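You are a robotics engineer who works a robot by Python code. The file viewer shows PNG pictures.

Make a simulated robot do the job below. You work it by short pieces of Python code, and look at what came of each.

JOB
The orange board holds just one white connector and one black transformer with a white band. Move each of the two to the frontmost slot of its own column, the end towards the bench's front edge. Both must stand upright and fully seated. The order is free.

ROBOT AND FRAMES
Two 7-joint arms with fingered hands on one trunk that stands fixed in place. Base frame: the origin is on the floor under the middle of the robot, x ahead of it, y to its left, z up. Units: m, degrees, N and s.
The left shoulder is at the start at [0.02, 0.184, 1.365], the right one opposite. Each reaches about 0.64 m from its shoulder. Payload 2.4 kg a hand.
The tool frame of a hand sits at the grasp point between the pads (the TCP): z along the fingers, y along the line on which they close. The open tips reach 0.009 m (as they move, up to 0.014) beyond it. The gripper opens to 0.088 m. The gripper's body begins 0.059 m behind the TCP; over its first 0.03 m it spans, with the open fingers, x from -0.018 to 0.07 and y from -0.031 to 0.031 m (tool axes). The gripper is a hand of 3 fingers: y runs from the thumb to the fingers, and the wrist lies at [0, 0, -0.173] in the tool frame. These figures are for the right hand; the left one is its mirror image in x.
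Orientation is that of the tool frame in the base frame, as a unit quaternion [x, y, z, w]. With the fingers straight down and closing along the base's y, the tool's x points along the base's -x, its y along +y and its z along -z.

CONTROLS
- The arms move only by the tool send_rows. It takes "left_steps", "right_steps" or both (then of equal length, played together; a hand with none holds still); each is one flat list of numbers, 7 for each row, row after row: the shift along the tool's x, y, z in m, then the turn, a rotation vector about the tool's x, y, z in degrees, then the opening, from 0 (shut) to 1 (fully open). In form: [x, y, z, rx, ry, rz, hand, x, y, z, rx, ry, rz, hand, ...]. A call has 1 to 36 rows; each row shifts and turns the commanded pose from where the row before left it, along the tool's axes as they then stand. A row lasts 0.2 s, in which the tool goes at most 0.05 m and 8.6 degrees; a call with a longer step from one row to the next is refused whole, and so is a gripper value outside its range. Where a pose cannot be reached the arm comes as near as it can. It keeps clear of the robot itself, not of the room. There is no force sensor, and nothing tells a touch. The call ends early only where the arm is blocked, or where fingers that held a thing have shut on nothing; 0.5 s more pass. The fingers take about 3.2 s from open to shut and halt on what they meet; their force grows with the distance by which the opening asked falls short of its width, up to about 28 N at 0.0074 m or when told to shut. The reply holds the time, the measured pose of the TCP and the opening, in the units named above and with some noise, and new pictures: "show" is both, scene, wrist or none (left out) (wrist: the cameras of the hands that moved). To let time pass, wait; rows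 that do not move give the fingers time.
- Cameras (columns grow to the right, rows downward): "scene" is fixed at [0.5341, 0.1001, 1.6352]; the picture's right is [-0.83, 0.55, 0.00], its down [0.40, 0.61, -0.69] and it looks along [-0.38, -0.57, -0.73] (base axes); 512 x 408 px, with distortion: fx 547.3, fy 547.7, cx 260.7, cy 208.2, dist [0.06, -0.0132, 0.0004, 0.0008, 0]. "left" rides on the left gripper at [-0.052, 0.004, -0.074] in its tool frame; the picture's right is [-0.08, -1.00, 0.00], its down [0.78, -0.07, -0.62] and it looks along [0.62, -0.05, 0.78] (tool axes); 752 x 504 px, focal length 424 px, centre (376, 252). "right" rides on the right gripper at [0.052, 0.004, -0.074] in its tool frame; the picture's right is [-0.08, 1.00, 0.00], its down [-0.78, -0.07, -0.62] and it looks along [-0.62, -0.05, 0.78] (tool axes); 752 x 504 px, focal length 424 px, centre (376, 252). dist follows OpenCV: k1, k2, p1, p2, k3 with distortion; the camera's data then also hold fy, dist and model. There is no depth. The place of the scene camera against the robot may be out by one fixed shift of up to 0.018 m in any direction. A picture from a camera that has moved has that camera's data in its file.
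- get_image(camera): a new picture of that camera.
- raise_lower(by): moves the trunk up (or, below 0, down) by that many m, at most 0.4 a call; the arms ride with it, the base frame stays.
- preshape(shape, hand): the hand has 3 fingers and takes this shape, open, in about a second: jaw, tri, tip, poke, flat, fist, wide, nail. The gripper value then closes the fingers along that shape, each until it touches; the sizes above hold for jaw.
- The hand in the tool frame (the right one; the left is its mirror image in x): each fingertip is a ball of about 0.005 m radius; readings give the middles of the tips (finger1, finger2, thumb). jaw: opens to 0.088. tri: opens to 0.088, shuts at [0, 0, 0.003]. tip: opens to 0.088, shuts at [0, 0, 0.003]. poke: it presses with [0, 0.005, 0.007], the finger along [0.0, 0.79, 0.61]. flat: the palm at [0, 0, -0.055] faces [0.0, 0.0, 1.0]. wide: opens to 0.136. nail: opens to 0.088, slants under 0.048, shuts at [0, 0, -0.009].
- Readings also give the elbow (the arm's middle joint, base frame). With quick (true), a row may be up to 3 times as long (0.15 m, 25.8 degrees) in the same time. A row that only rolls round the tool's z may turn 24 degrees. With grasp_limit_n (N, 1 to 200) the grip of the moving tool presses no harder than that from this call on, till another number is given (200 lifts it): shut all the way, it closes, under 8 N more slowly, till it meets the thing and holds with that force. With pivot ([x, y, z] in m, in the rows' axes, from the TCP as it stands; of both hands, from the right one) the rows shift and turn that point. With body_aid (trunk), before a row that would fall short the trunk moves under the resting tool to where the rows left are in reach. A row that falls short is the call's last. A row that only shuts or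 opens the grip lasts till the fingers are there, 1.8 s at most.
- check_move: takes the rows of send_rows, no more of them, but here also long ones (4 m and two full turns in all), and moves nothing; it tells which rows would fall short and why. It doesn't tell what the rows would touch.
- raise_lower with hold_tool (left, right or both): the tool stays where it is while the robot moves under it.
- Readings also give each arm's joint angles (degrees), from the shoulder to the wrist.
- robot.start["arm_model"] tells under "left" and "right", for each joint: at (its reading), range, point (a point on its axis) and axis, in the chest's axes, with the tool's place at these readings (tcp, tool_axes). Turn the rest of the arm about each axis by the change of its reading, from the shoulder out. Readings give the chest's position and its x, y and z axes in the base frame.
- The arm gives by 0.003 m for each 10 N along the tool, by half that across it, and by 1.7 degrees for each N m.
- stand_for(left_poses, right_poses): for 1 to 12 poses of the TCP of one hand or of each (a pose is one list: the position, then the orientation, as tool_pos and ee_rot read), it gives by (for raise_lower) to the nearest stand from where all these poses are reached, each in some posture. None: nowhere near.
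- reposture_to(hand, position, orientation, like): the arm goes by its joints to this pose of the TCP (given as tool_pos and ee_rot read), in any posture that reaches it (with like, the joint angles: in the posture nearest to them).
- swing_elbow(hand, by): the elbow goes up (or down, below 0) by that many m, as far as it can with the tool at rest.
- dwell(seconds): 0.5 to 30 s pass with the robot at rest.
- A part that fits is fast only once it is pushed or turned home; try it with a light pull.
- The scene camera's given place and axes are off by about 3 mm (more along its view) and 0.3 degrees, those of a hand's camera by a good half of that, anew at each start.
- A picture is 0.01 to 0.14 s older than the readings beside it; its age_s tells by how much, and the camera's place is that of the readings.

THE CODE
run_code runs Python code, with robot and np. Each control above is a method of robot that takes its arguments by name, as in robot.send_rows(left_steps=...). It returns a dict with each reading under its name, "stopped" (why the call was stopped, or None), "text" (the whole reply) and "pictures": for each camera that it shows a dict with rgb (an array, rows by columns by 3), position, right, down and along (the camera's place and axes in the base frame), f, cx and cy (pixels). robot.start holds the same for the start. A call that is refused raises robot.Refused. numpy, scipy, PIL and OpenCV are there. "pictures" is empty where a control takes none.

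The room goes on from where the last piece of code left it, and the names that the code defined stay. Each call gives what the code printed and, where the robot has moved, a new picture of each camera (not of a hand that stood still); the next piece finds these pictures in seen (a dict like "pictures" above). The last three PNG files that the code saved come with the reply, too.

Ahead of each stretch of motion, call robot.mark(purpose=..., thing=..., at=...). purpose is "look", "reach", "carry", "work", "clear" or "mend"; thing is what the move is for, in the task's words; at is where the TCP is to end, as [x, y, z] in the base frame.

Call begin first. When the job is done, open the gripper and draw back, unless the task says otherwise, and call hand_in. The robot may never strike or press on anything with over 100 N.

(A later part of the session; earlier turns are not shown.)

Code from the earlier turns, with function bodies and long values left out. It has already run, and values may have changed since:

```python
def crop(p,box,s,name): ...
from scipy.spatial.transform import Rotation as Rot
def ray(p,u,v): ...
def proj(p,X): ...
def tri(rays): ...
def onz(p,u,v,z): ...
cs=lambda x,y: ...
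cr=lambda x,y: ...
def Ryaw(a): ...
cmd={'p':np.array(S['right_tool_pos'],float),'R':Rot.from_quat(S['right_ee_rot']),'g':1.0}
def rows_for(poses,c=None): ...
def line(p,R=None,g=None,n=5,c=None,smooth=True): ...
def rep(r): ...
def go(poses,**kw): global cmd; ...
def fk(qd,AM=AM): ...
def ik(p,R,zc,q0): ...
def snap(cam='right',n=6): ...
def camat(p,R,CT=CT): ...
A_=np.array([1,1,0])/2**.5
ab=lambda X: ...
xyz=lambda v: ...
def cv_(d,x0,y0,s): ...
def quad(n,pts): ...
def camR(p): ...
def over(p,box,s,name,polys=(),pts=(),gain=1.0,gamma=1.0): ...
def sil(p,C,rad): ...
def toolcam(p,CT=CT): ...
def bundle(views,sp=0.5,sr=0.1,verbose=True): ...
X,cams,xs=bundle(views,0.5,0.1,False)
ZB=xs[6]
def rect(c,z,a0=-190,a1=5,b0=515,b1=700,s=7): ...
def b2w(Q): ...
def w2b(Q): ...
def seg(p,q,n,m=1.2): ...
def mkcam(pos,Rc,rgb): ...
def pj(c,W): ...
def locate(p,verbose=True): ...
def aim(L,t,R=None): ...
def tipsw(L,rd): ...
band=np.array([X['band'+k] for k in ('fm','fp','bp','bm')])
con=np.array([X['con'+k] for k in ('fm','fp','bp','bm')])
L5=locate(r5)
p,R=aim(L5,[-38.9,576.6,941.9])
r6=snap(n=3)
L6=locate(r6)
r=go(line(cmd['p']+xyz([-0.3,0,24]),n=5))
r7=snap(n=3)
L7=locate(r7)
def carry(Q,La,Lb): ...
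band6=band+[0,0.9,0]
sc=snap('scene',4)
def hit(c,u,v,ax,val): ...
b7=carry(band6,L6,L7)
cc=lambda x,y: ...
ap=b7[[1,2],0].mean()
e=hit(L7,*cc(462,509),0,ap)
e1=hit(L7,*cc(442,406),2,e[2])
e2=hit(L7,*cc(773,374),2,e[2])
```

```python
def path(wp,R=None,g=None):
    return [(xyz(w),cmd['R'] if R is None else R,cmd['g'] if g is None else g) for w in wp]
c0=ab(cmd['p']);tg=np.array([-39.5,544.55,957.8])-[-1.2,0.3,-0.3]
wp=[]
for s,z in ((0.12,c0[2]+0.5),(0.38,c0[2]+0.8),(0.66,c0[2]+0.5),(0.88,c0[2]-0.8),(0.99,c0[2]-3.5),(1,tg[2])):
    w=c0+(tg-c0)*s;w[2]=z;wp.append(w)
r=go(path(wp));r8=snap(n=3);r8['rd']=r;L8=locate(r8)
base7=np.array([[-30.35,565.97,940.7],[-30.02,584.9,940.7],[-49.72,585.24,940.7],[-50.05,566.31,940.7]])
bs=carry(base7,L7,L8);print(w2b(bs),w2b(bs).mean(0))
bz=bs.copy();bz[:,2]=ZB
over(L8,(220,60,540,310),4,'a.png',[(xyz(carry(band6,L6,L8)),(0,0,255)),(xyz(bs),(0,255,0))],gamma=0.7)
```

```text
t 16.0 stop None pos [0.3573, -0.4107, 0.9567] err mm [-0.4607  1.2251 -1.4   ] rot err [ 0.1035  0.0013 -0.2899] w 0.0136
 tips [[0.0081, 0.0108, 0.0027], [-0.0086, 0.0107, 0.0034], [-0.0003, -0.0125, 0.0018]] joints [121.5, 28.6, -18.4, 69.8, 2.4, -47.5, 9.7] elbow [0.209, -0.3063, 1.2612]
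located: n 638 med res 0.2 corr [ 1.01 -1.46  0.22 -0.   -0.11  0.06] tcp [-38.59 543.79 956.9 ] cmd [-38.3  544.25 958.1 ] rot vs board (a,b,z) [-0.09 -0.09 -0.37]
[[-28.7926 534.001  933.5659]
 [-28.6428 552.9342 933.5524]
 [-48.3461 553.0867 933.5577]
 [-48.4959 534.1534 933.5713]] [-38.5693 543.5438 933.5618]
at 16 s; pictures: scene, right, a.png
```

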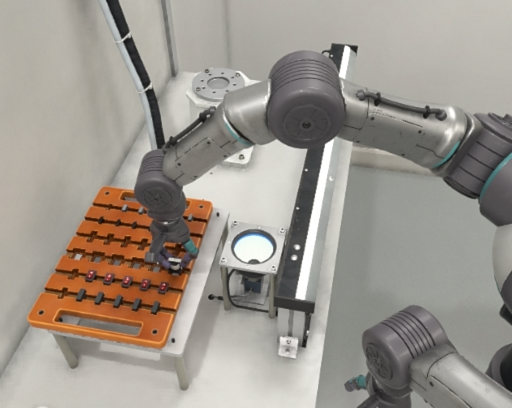

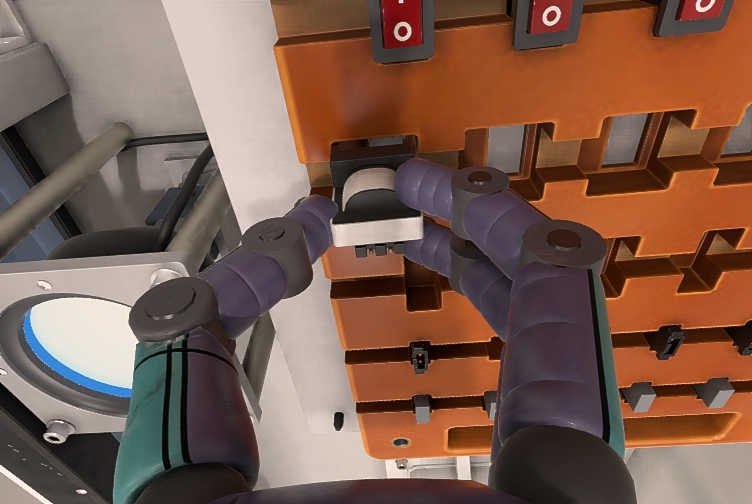

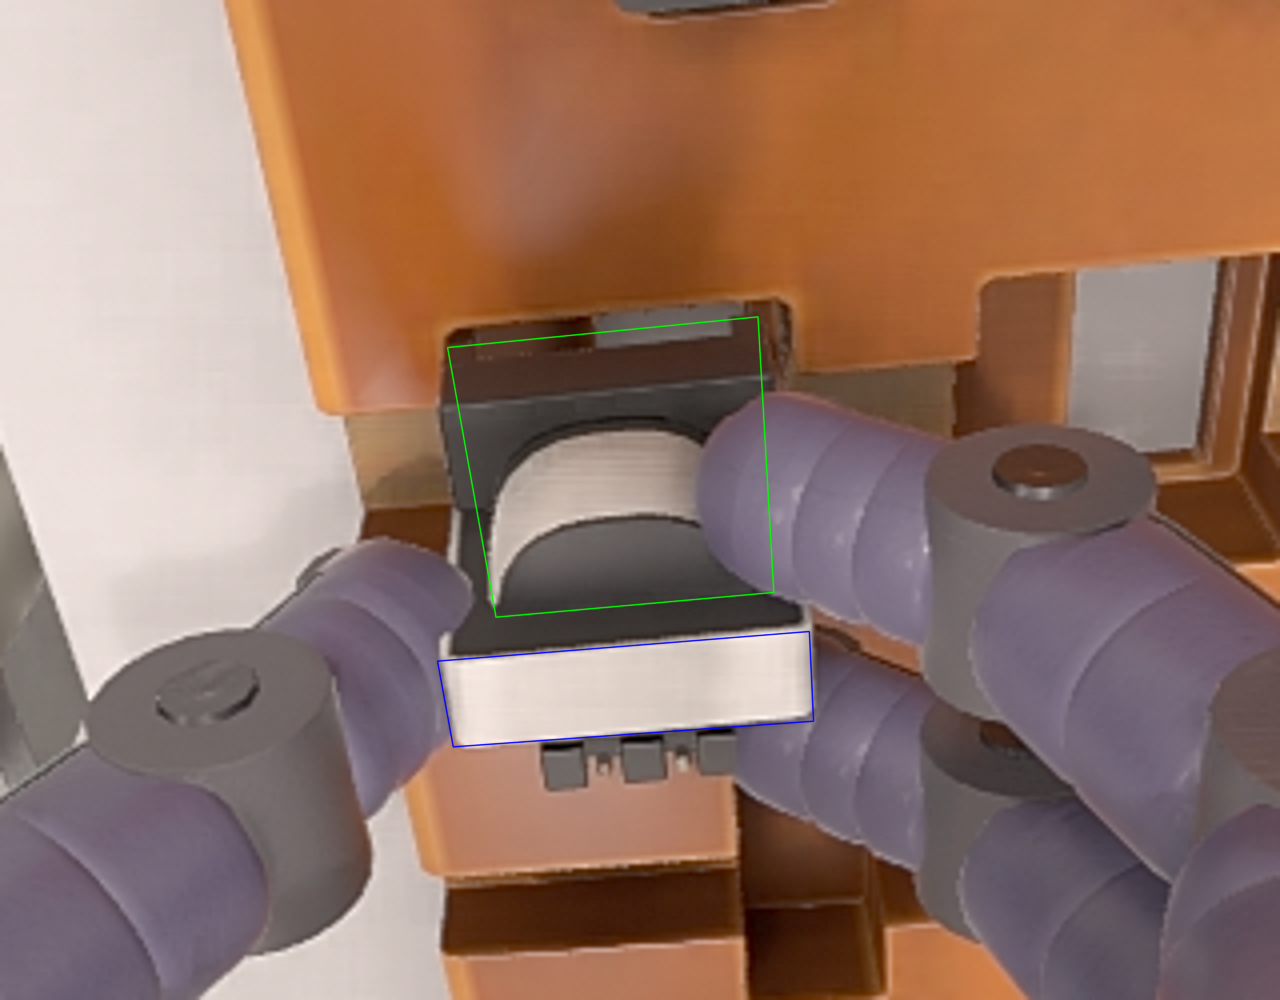

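```python
Lx=locate(snap(n=1))
c0=ab(cmd['p'])
r=go(path([c0+[-0.7,0.55,-1.0],c0+[-0.7,0.55,-3.5],c0+[-0.7,0.55,-6.5]]));r9=snap(n=3);r9['rd']=r;L9=locate(r9)
bs=carry(base7,L7,L9);print(w2b(bs).mean(0))
over(L9,(220,60,540,310),4,'a.png',[(xyz(carry(band6,L6,L9)),(0,0,255)),(xyz(bs),(0,255,0))],gamma=0.7)
```

```text
located: n 637 med res 0.2 corr [ 1.   -1.46  0.22 -0.   -0.11  0.06] tcp [-38.6  543.78 956.9 ] cmd [-38.3  544.25 958.1 ] rot vs board (a,b,z) [-0.09 -0.09 -0.37]
t 16.9 stop None pos [0.3564, -0.4128, 0.9505] err mm [-1.2546  0.0089 -1.1   ] rot err [ 0.1035  0.0013 -0.2899] w 0.0136
 tips [[0.0081, 0.0108, 0.0027], [-0.0086, 0.0107, 0.0034], [-0.0003, -0.0125, 0.0018]] joints [119.9, 29.2, -17.9, 68.9, 2.5, -46.9, 9.4] elbow [0.2093, -0.3088, 1.2554]
located: n 627 med res 0.2 corr [ 0.59 -1.23 -0.71 -0.   -0.1   0.07] tcp [-40.25 544.97 949.69] cmd [-39.  544.8 951.6] rot vs board (a,b,z) [-0.1  -0.12 -0.38]
[-40.2506 544.7103 926.3592]
at 17 s; pictures: scene, right, a.png
```

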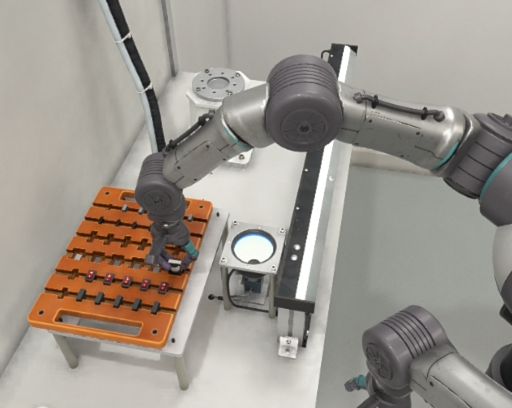

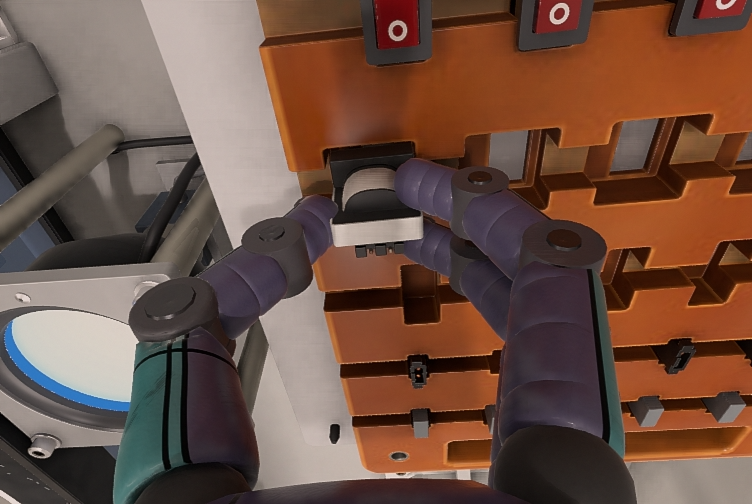

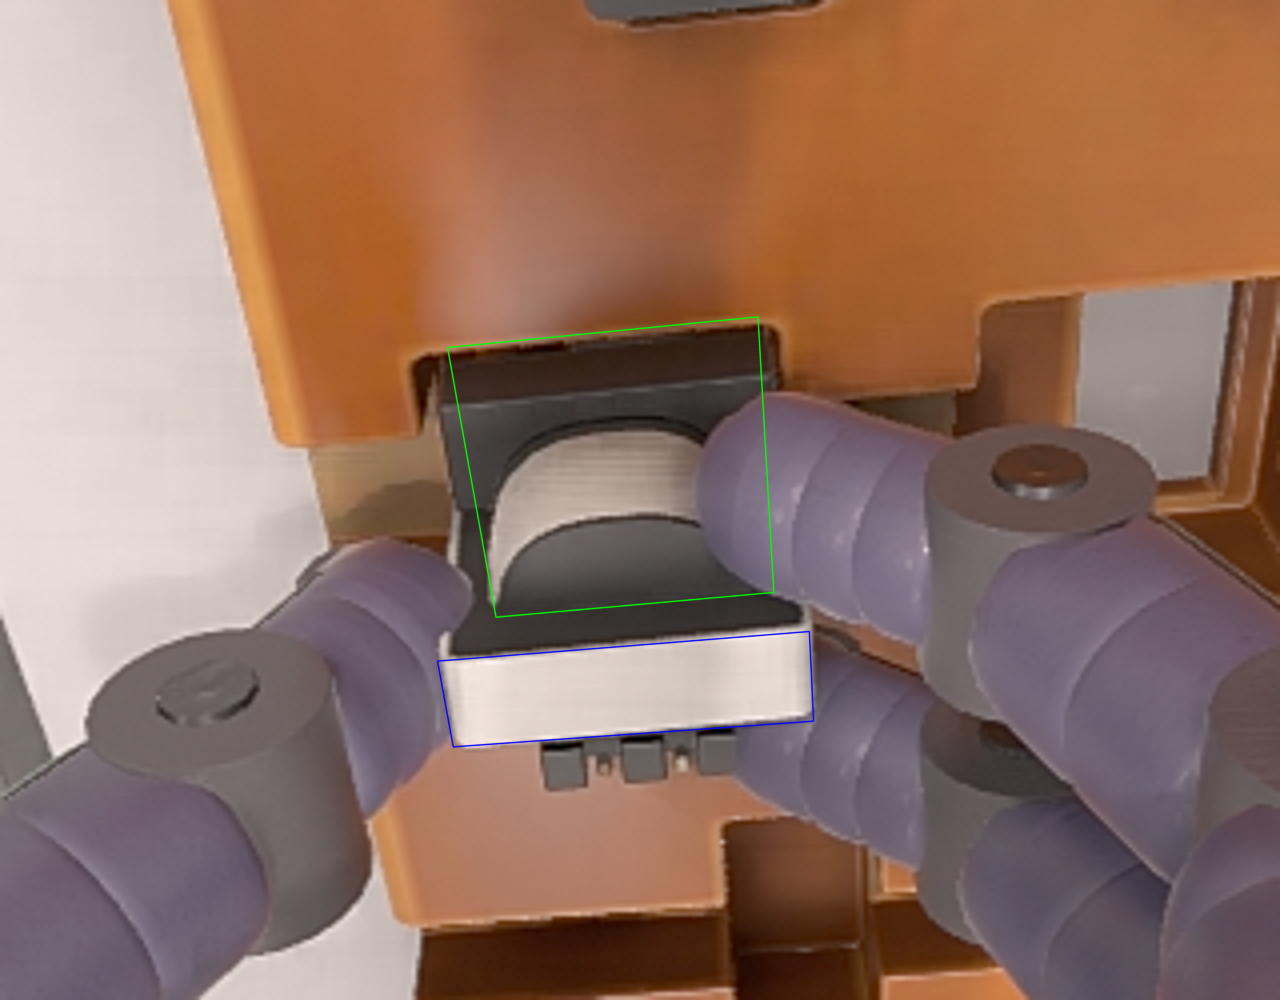

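```python
c0=ab(cmd['p'])
r=go(path([c0+[0.5,-0.15,-3],c0+[0.7,-0.2,-6],c0+[0.7,-0.2,-7.8]]));r10=snap(n=3);r10['rd']=r;L10=locate(r10)
bs=carry(base7,L7,L10);print(w2b(bs).mean(0))
over(L10,(220,60,540,310),4,'a.png',[(xyz(carry(band6,L6,L10)),(0,0,255))],gamma=0.7)
```

```text
t 17.8 stop None pos [0.358, -0.4096, 0.9437] err mm [-0.0082  2.5725 -0.1   ] rot err [ 0.1035  0.0013 -0.2899] w 0.0131
 tips [[0.0072, 0.0091, 0.0039], [-0.0081, 0.0098, 0.0031], [-0.0001, -0.0131, 0.003]] joints [118.5, 29.3, -17.2, 68.2, 2.8, -46.4, 9.5] elbow [0.2132, -0.3047, 1.252]
located: n 638 med res 0.2 corr [-0.63 -1.77 -0.89 -0.   -0.07  0.06] tcp [-39.03 545.18 943.47] cmd [-38.3 544.6 943.8] rot vs board (a,b,z) [-0.2  -0.08 -0.37]
[-39.0226 544.9721 920.1364]
at 18 s; pictures: scene, right, a.png
```

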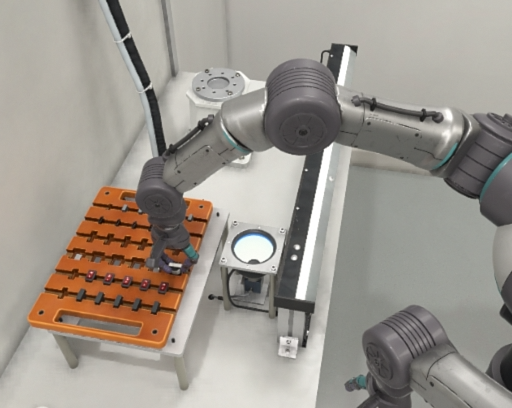

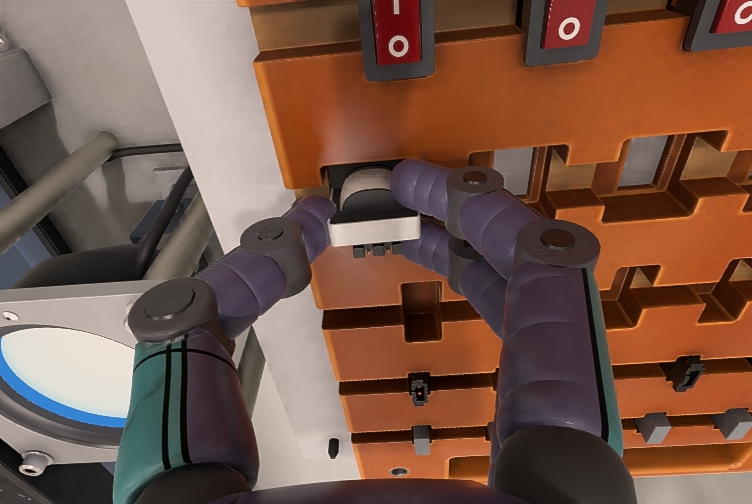

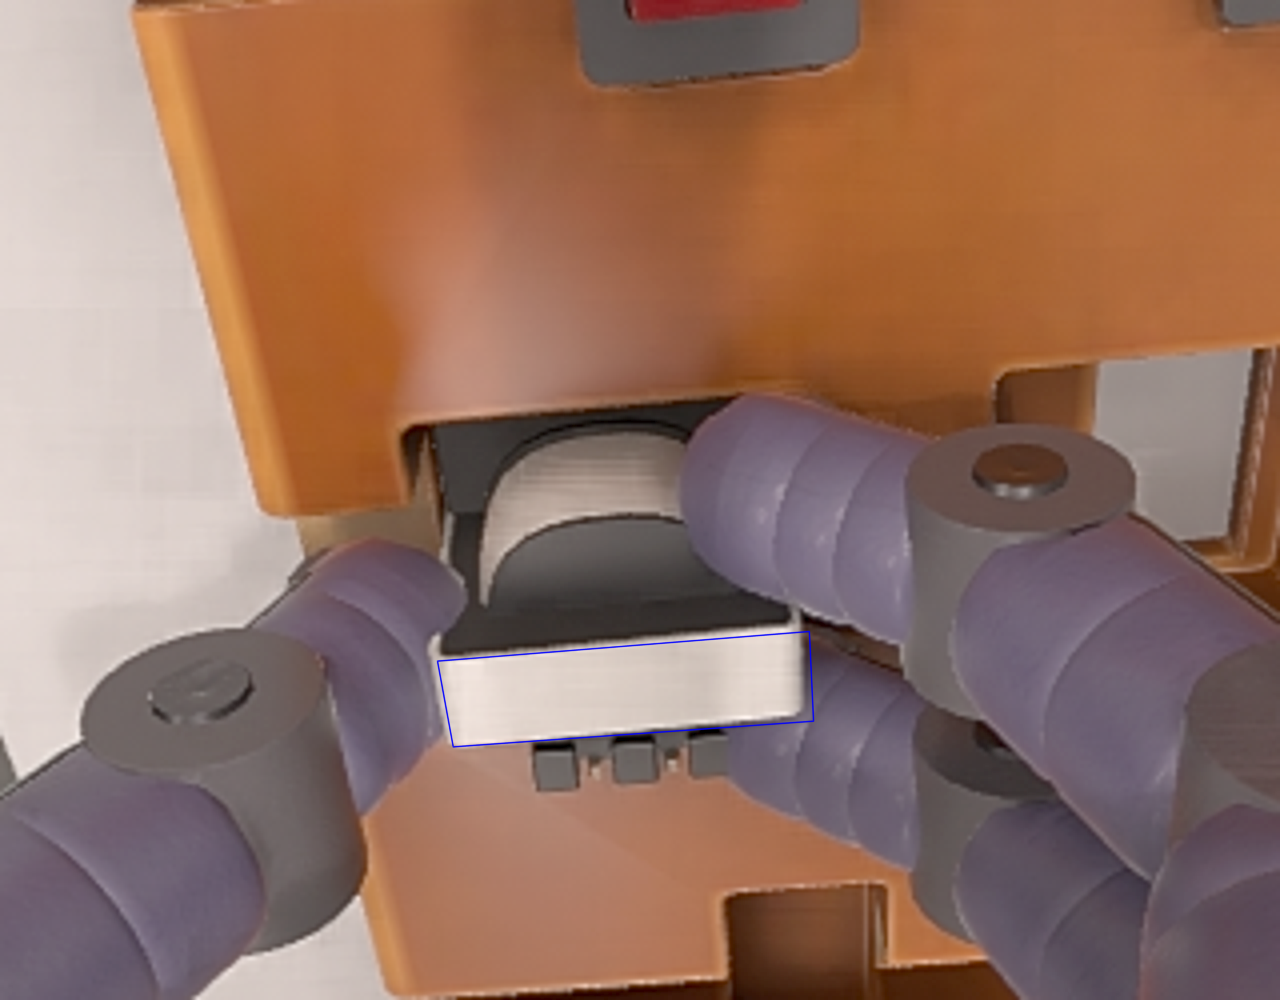

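```python
c0=ab(cmd['p'])
robot.mark(purpose='work',thing='black transformer with a white band',at=[float(x) for x in xyz([-39.2,544.8,942.6])])
r=go(path([c0+[0,-0.3,-1.1]]));r11=snap(n=2);L11=locate(r11)
bandT1=band+(np.mean([X['T1'+k] for k in ('fm','fp','bp','bm')],0)-np.mean([X['T2'+k] for k in ('fm','fp','bp','bm')],0))
over(L11,(290,130,470,280),7,'a.png',[(xyz(carry(band6,L6,L11)),(0,0,255))],gamma=0.7)
if L11['tcp'][2]<943.6:
    robot.mark(purpose='clear',thing='black transformer with a white band',at=[float(x) for x in xyz(L11['tcp'])])
    r=go([(cmd['p'],cmd['R'],0.34)]);r12=snap(n=3);L12=locate(r12)
    over(L12,(290,130,470,280),7,'b.png',gamma=0.7)
    over(L5,(290,130,470,280),7,'c.png',gamma=0.7)
```

```text
t 18.0 stop None pos [0.3579, -0.4096, 0.9436] err mm [0.104  2.3604 0.9   ] rot err [ 0.1478 -0.1045 -0.2896] w 0.0132
 tips [[0.0072, 0.0091, 0.0039], [-0.0081, 0.0098, 0.0031], [-0.0001, -0.0131, 0.003]] joints [118.6, 29.3, -17.3, 68.4, 2.8, -46.2, 9.4] elbow [0.2123, -0.3072, 1.2497]
located: n 636 med res 0.2 corr [-0.52 -1.85 -0.84  0.01 -0.06  0.06] tcp [-39.02 545.16 943.37] cmd [-38.3 544.3 942.7] rot vs board (a,b,z) [-0.25 -0.02 -0.38]
t 19.7 stop None pos [0.3572, -0.41, 0.9435] err mm [-0.596   1.9604  0.8   ] rot err [-0.0022 -0.043  -0.2899] w 0.0344
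 tips [[0.0081, 0.0247, 0.0043], [-0.008, 0.0238, 0.0028], [0.0002, -0.0205, 0.0036]] joints [118.7, 29.3, -17.4, 68.7, 2.7, -45.9, 9.4] elbow [0.2123, -0.3072, 1.2497]
located: n 613 med res 0.2 corr [ 0.37 -0.7  -0.42 -0.13 -0.18  0.02] tcp [-39.62 544.07 942.97] cmd [-38.3 544.3 942.7] rot vs board (a,b,z) [-0.32 -0.12 -0.32]
at 20 s; pictures: scene, right, a.png, b.png, c.png
```

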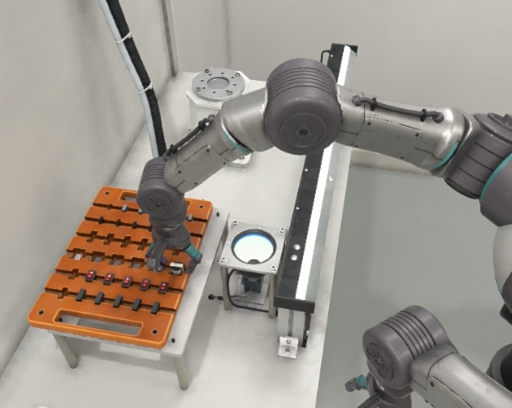

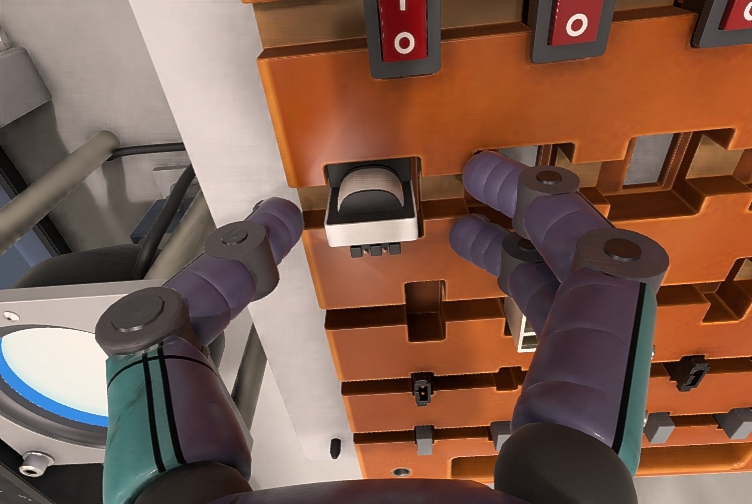

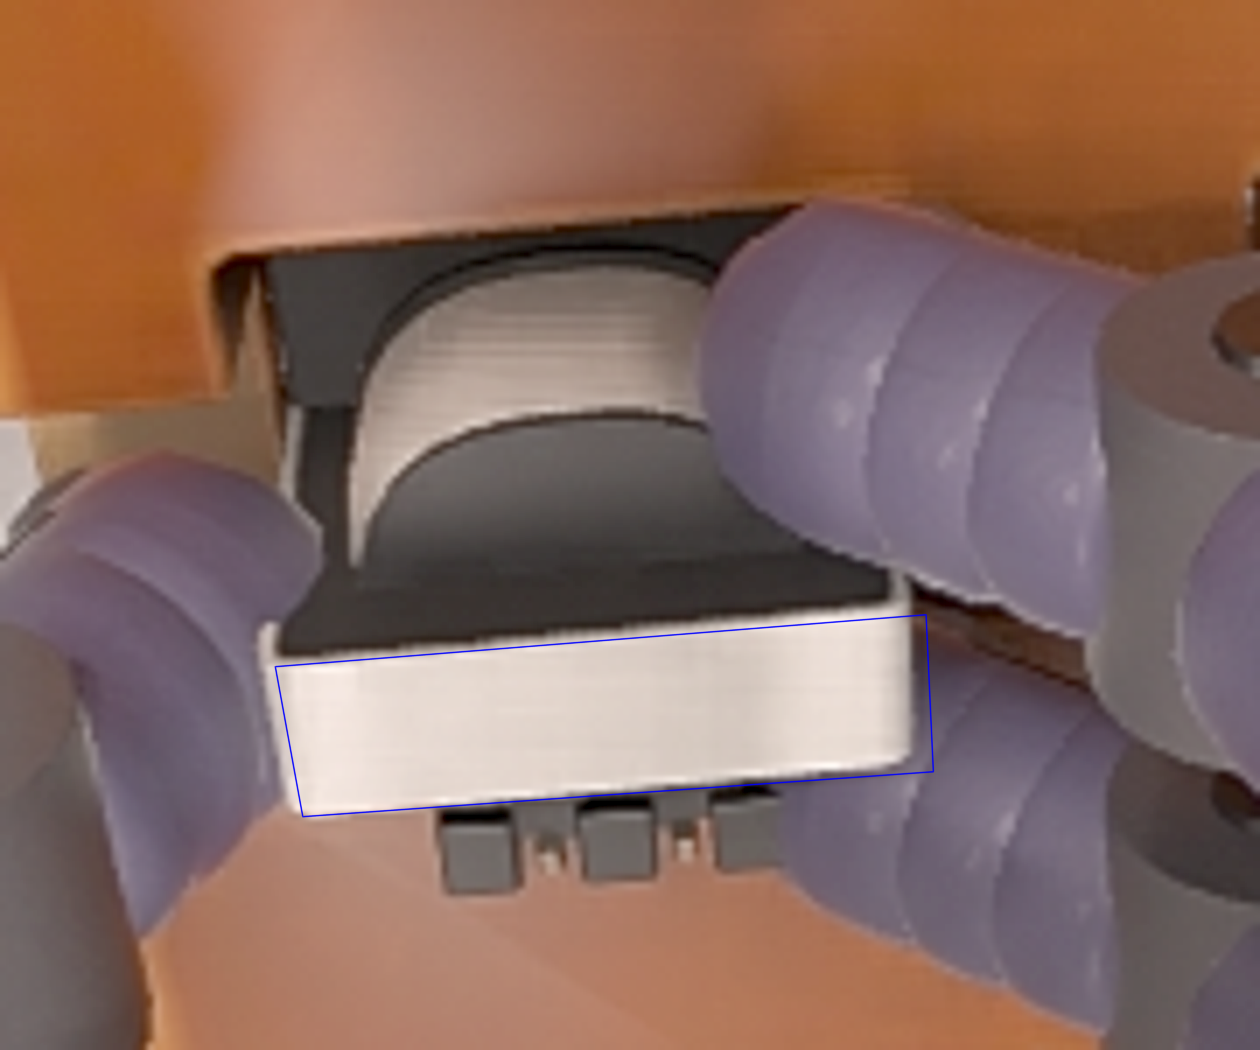

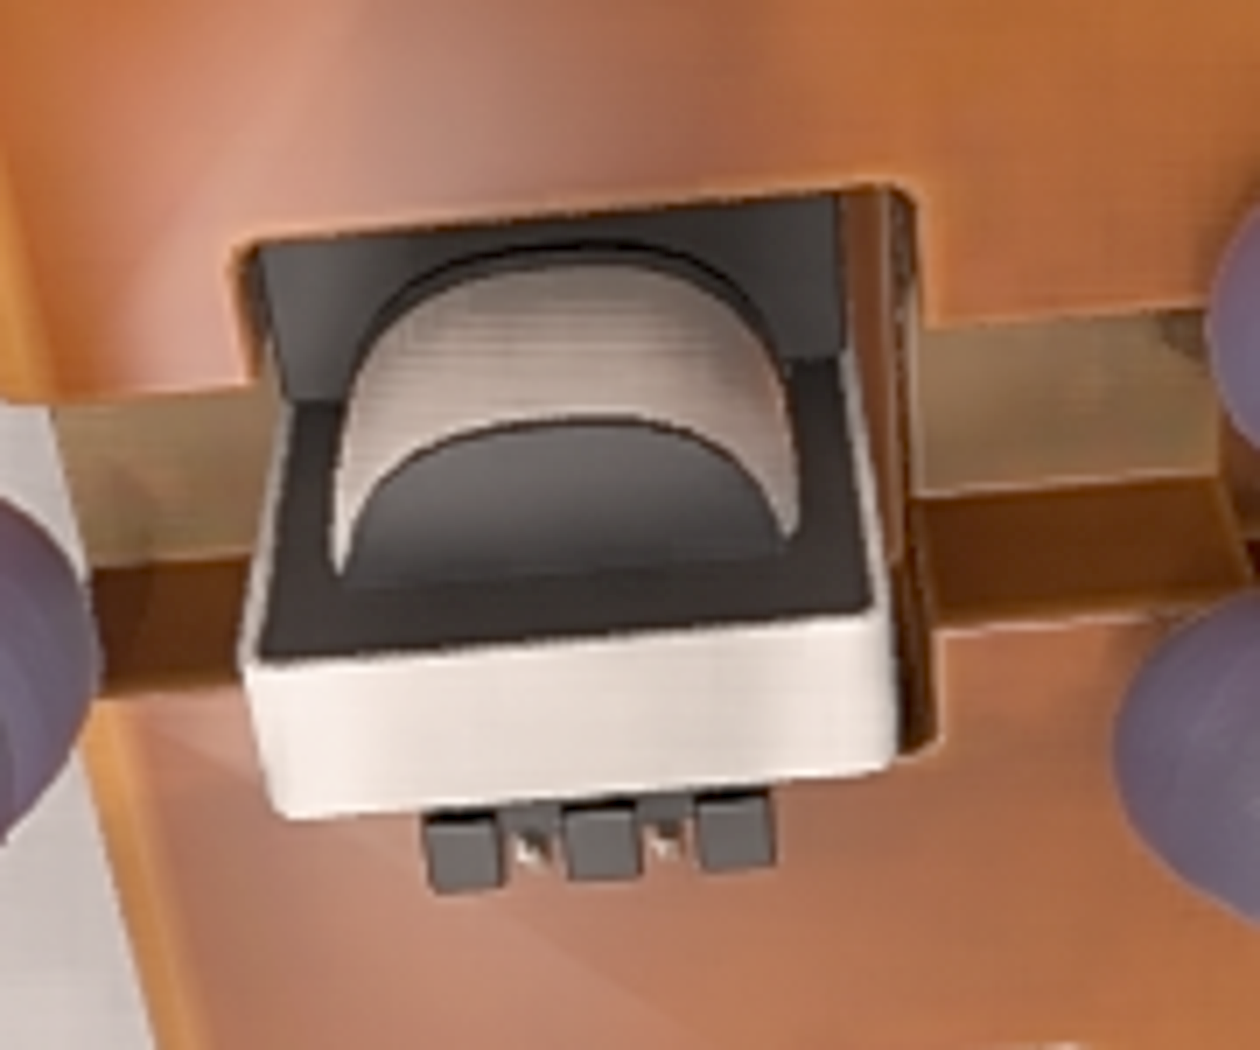

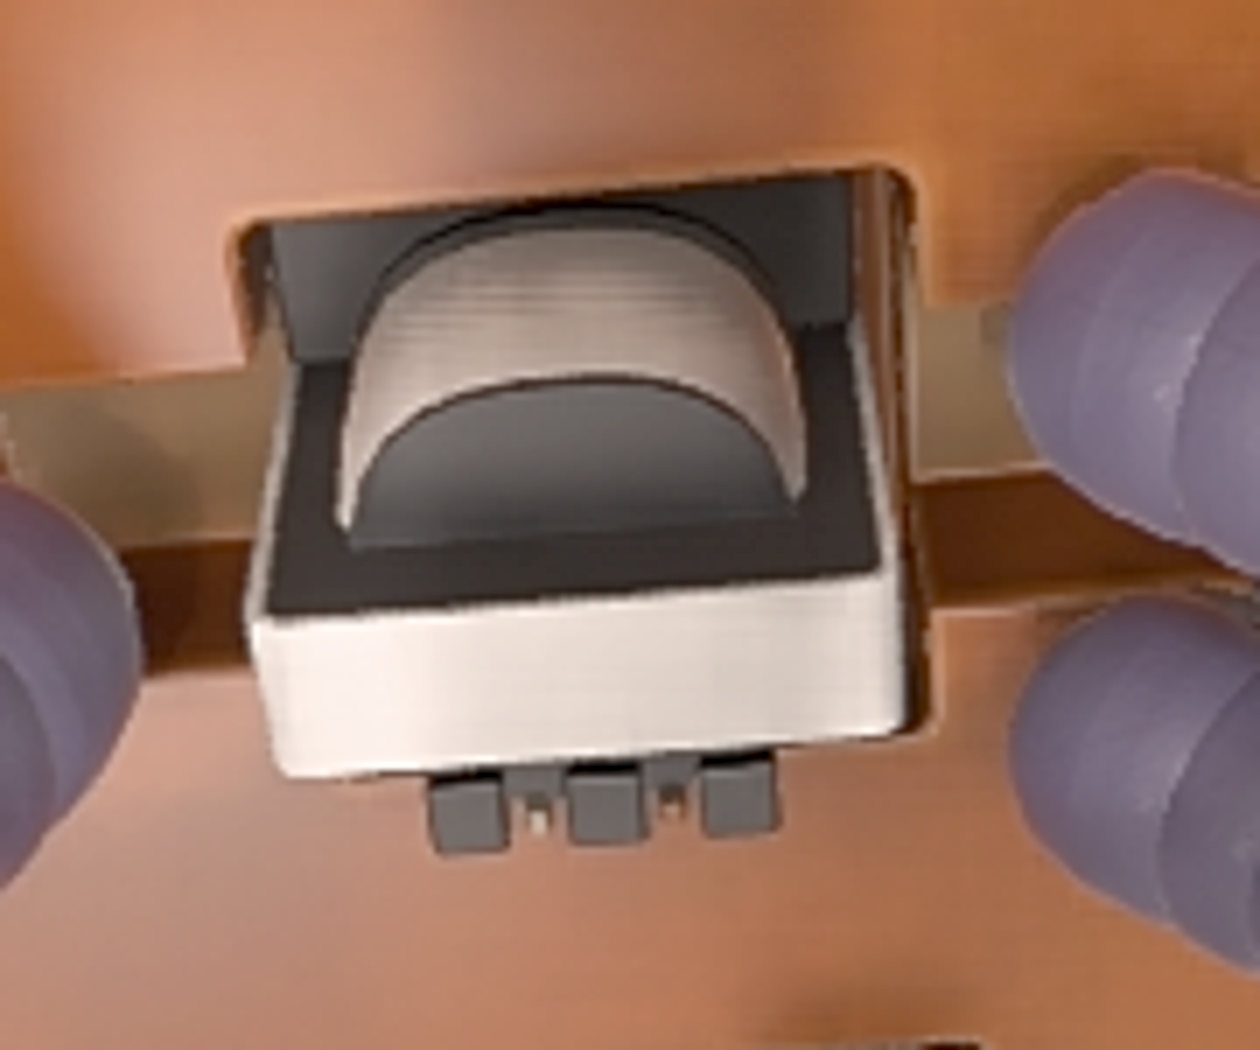

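```python
c0=ab(cmd['p']);off=np.array([-1.1,0.0,-0.3])
tg=np.array([-77.4,585.3,946.5])-off
Rn=Rot.from_rotvec(A_*0.15,degrees=True)*cmd['R']
robot.mark(purpose='clear',thing='black transformer with a white band',at=[float(x) for x in xyz([-39.6,544.1,958])])
r=go(path([c0+[0,0,4],c0+[0,0,11],c0+[0,0,17]]));r13=snap(n=3);L13=locate(r13)
robot.mark(purpose='reach',thing='white connector',at=[float(x) for x in xyz([-77.4,585.3,940])])
ps=[]
for s,z,g in ((0.1,961.5,0.32),(0.35,962.5,0.29),(0.65,962,0.26),(0.88,959,0.24),(0.98,954,0.24),(1,949.5,0.24),(1,tg[2],0.24)):
    w=c0+(tg-c0)*s;w[2]=z;ps.append((xyz(w),Rn,g))
r=go(ps);r14=snap(n=3);L14=locate(r14);print(tipsw(L14,r))
over(L14,(220,110,540,360),4,'a.png',[(sil(L14,xyz(t),0.0055),(0,255,0)) for t in tipsw(L14,r)]+[(xyz(con),(0,0,255))],gamma=0.7)
over(L13,(290,100,470,250),7,'b.png',[(xyz(bandT1+[-0.9,-0.3,0]),(0,0,255))],gamma=0.7)
```

```text
t 20.8 stop None pos [0.3574, -0.4107, 0.959] err mm [-0.396   1.2604 -0.7   ] rot err [ 0.1035  0.0013 -0.2899] w 0.0307
 tips [[0.0084, 0.0201, 0.0034], [-0.0084, 0.0207, 0.0031], [0.0002, -0.0205, 0.0036]] joints [121.7, 28.7, -18.6, 69.6, 2.3, -47.8, 9.6] elbow [0.207, -0.3062, 1.2638]
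located: n 673 med res 0.2 corr [ 0.42 -2.34 -0.62 -0.01 -0.12 -0.01] tcp [-39.38 544.4  958.73] cmd [-38.3 544.3 959.7] rot vs board (a,b,z) [-0.12 -0.06 -0.35]
t 22.6 stop None pos [0.3595, -0.4678, 0.9468] err mm [-0.4174  0.0218  0.    ] rot err [-0.0028 -0.1045 -0.29  ] w 0.0213
 tips [[0.0078, 0.0158, 0.0032], [-0.0078, 0.0161, 0.0044], [0.0003, -0.0172, 0.003]] joints [108.8, 37.2, -14.6, 45.8, 3.2, -59.0, 3.8] elbow [0.2035, -0.3359, 1.2099]
located: n 691 med res 0.34 corr [ 0.9  -0.82  0.06  0.16 -0.07  0.01] tcp [-77.81 585.36 945.94] cmd [-76.3 585.3 946.8] rot vs board (a,b,z) [-0.    0.02 -0.45]
[[-69.9797 601.1464 942.7463]
 [-85.5786 601.4801 941.5409]
 [-77.5509 568.1626 942.9415]]
at 23 s; pictures: scene, right, a.png, b.png
```

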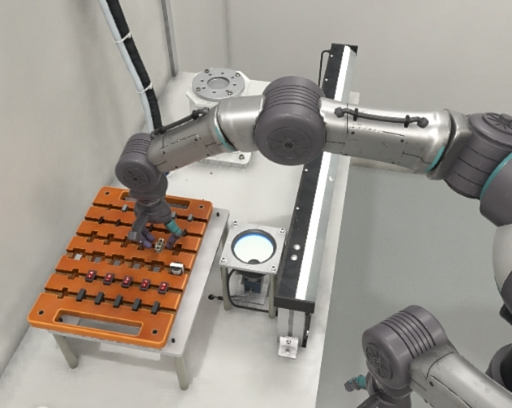

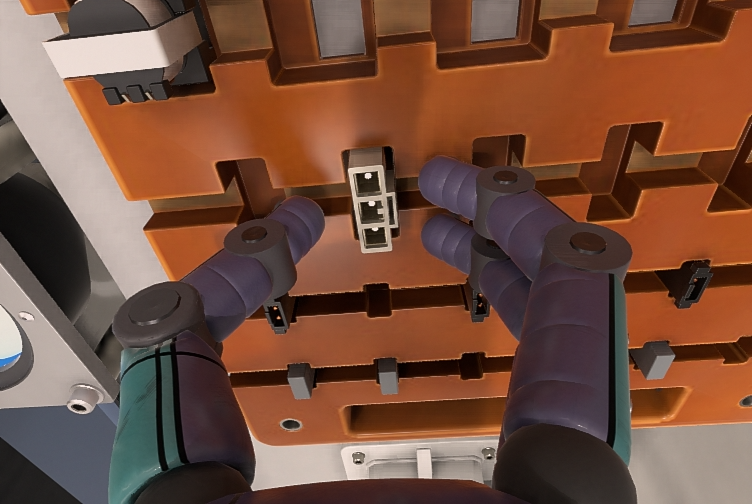

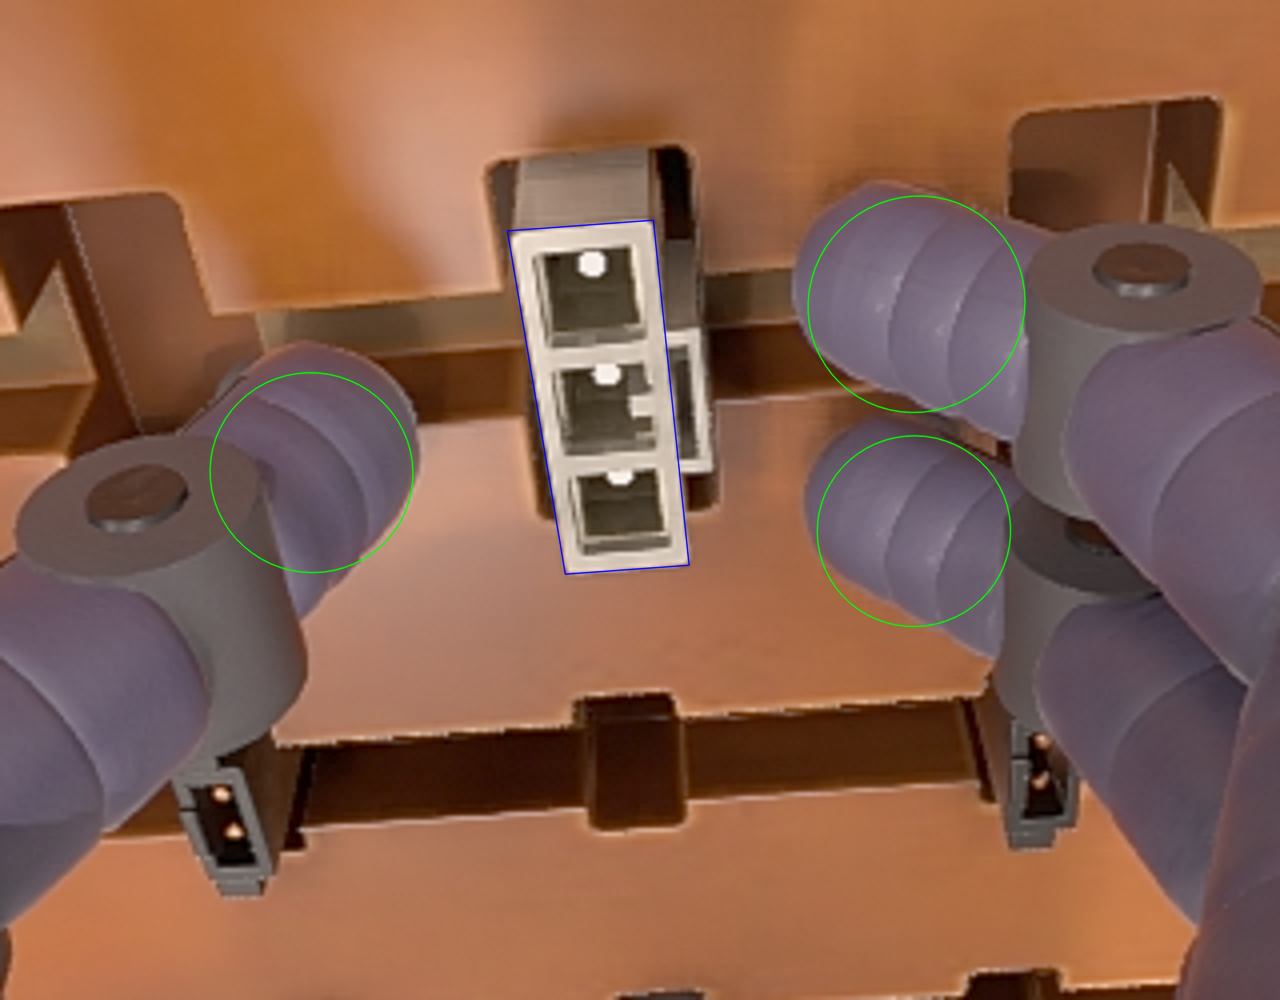

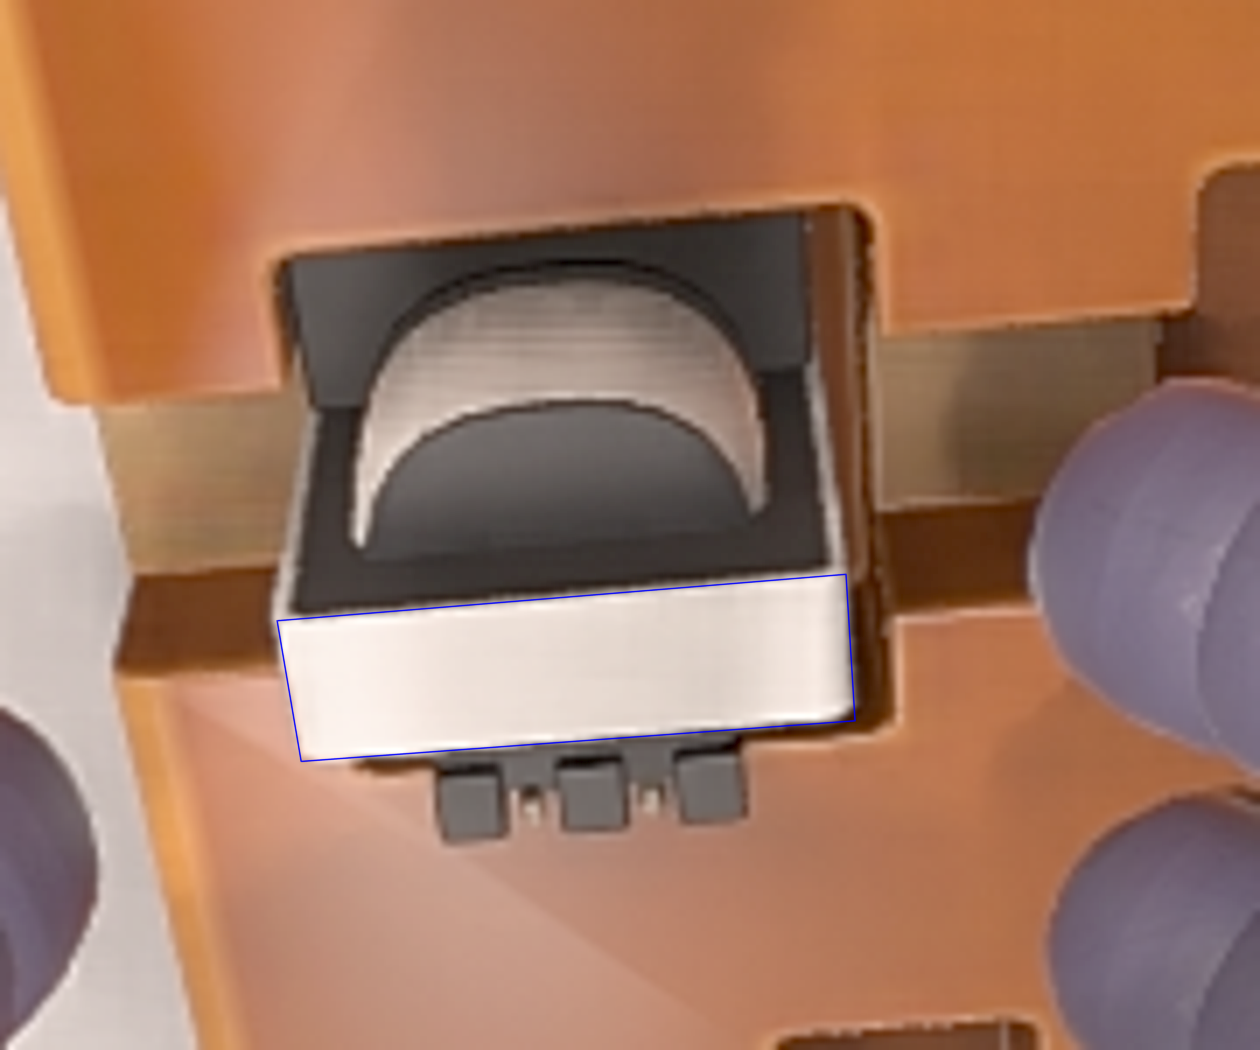

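```python
over(L14,(30,0,230,130),6,'b.png',[(xyz(bandT1+[-0.9,-0.3,0]),(0,0,255))],gamma=0.7)
p,R=aim(L14,[-77.5,585.3,939.6])
r=go(line(p,R,0.19,n=3));r15=snap(n=3);L15=locate(r15);print(tipsw(L15,r))
over(L15,(240,110,520,330),5,'a.png',[(sil(L15,xyz(t),0.0055),(0,255,0)) for t in tipsw(L15,r)]+[(xyz(con),(0,0,255))],gamma=0.7)
```

```text
t 23.6 stop None pos [0.3598, -0.4661, 0.942] err mm [-0.2954  1.4546  1.5426] rot err [-0.1527 -0.0434 -0.4399] w 0.0176
 tips [[0.0085, 0.011, 0.0015], [-0.0078, 0.009, 0.0011], [-0.0004, -0.0135, 0.0022]] joints [107.7, 37.2, -14.1, 45.3, 3.5, -58.6, 3.8] elbow [0.2058, -0.3324, 1.2047]
located: n 658 med res 0.39 corr [ 0.55 -1.19 -0.67  0.13 -0.07 -0.05] tcp [-77.06 585.32 942.11] cmd [-75.99 585.24 940.46] rot vs board (a,b,z) [-0.3   0.01 -0.46]
[[-68.5419 596.3131 940.6673]
 [-84.8459 594.344  941.055 ]
 [-77.4914 571.8352 939.8376]]
at 24 s; pictures: scene, right, b.png, a.png
```

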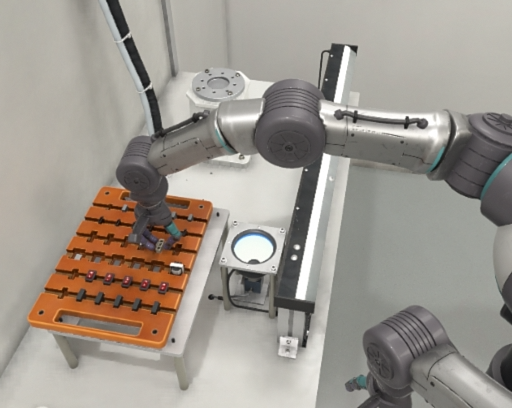

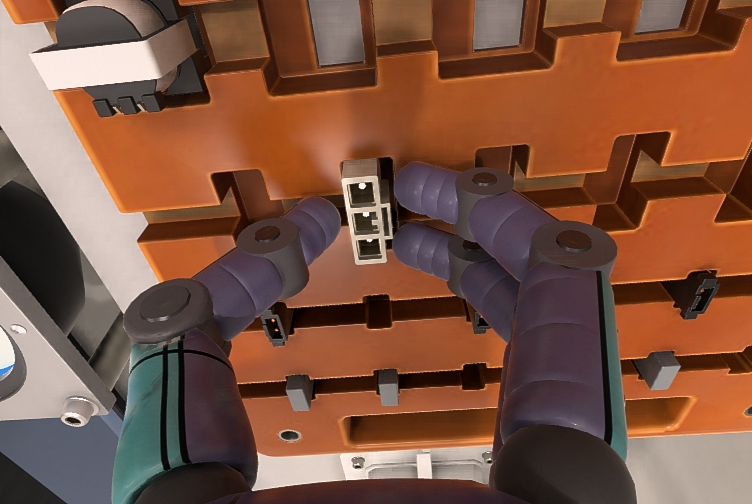

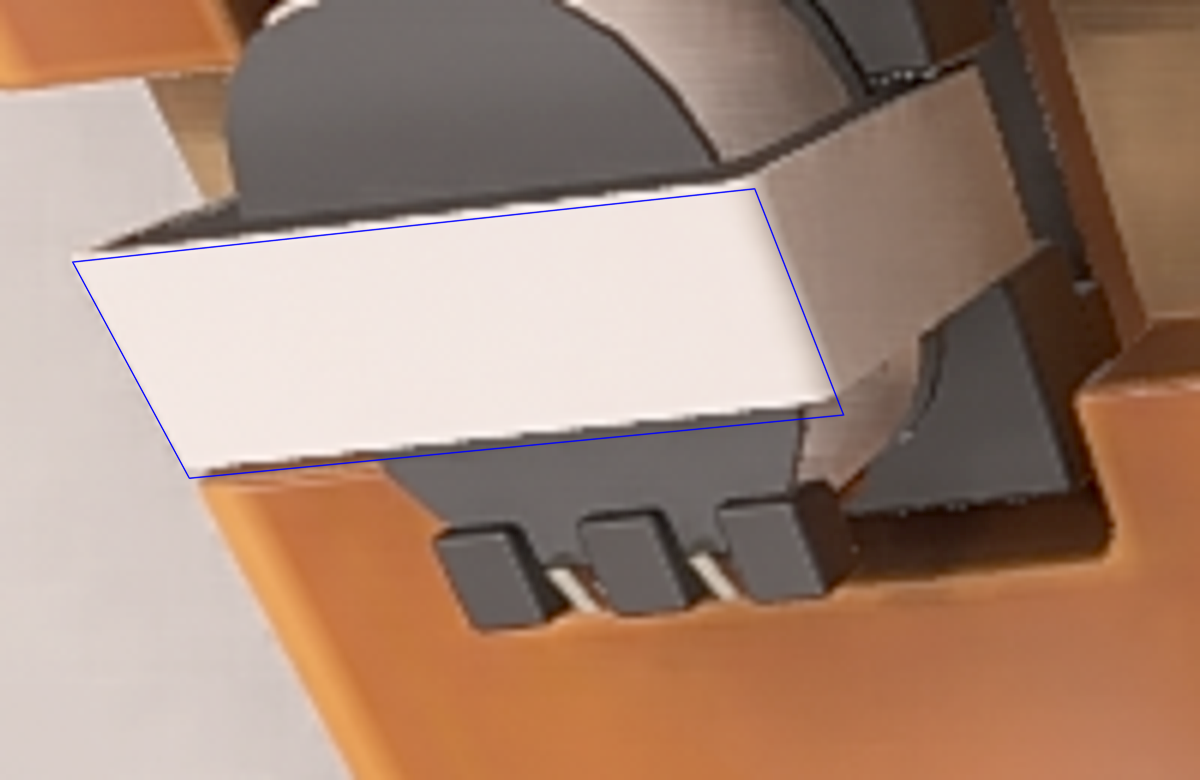

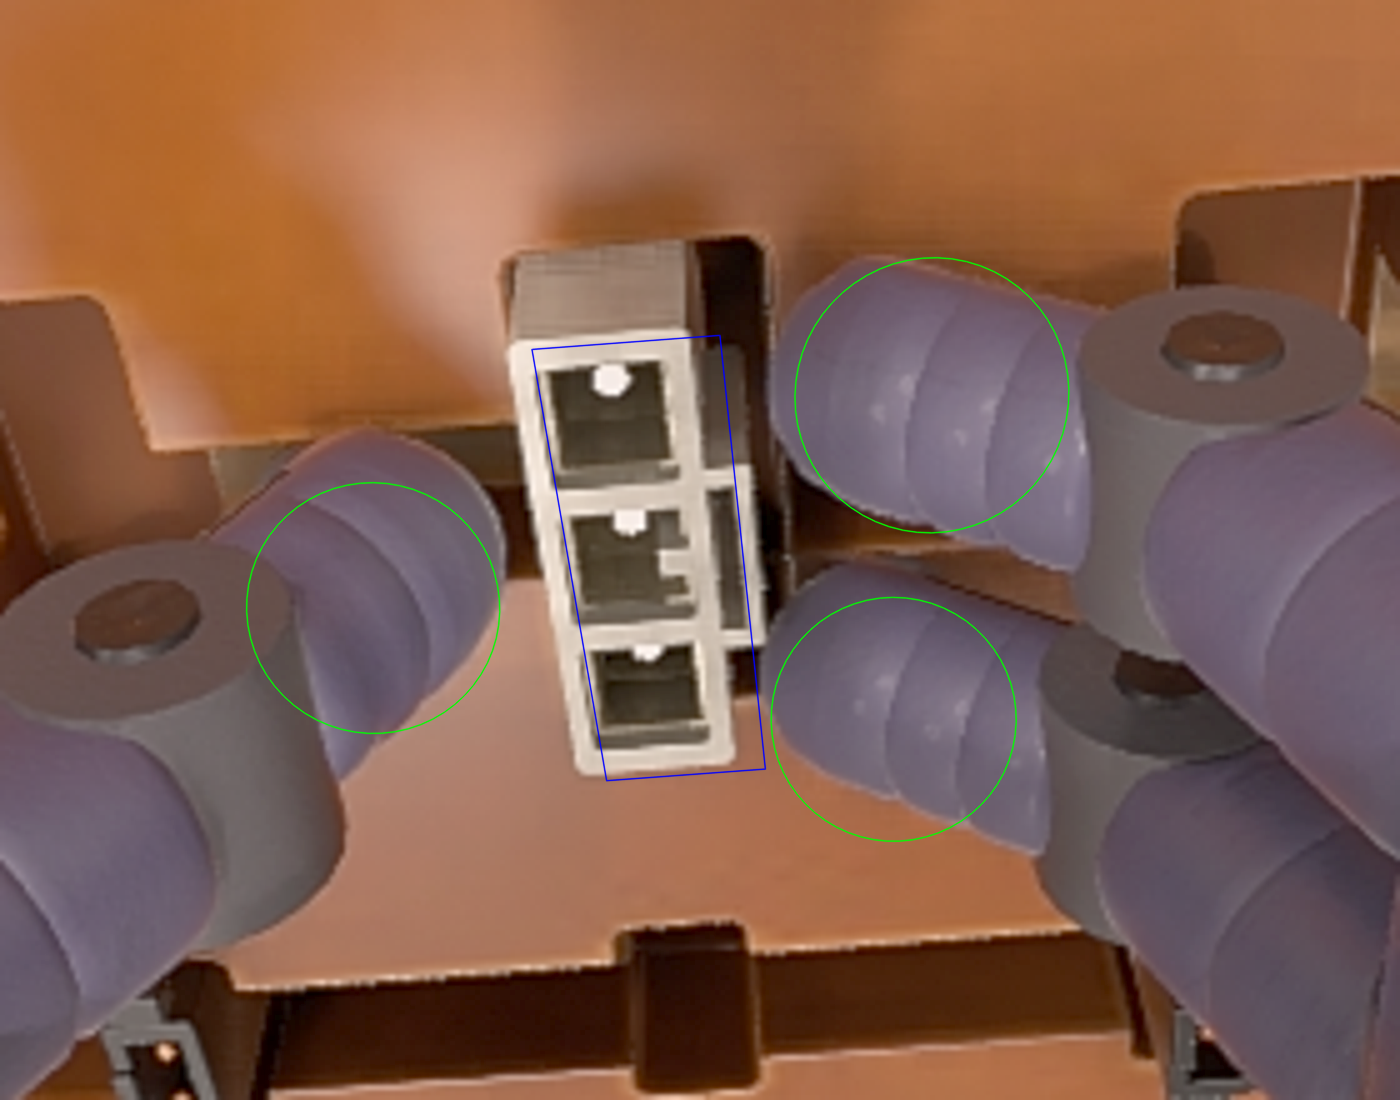

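```python
p=cmd['p']+xyz([-0.2,-0.4,1.7])
r=go([(p,cmd['R'],0.19),(p,cmd['R'],0.0),(p,cmd['R'],0.0)],grasp_limit_n=7);r16=snap(n=3);L16=locate(r16);print(tipsw(L16,r))
over(L16,(240,110,520,330),5,'a.png',[(xyz(con),(0,0,255))],gamma=0.7)
```

```text
t 25.2 stop None pos [0.3595, -0.4666, 0.9441] err mm [-0.1711  0.8132  1.9426] rot err [-0.2139 -0.193  -0.3338] w 0.0045
 tips [[0.0079, 0.0079, 0.0031], [-0.008, 0.0069, 0.0032], [-0.0001, -0.0077, 0.0028]] joints [108.3, 37.1, -14.3, 45.7, 3.3, -58.5, 3.8] elbow [0.2056, -0.3301, 1.2073]
located: n 671 med res 0.4 corr [ 1.26 -2.46  0.6   0.16 -0.05 -0.05] tcp [-76.89 585.75 943.67] cmd [-76.19 584.84 942.16] rot vs board (a,b,z) [-0.37  0.01 -0.39]
[[-68.9678 593.6458 940.6228]
 [-84.8709 592.6967 940.5134]
 [-77.0171 578.0695 940.8195]]
at 25 s; pictures: scene, right, a.png
```

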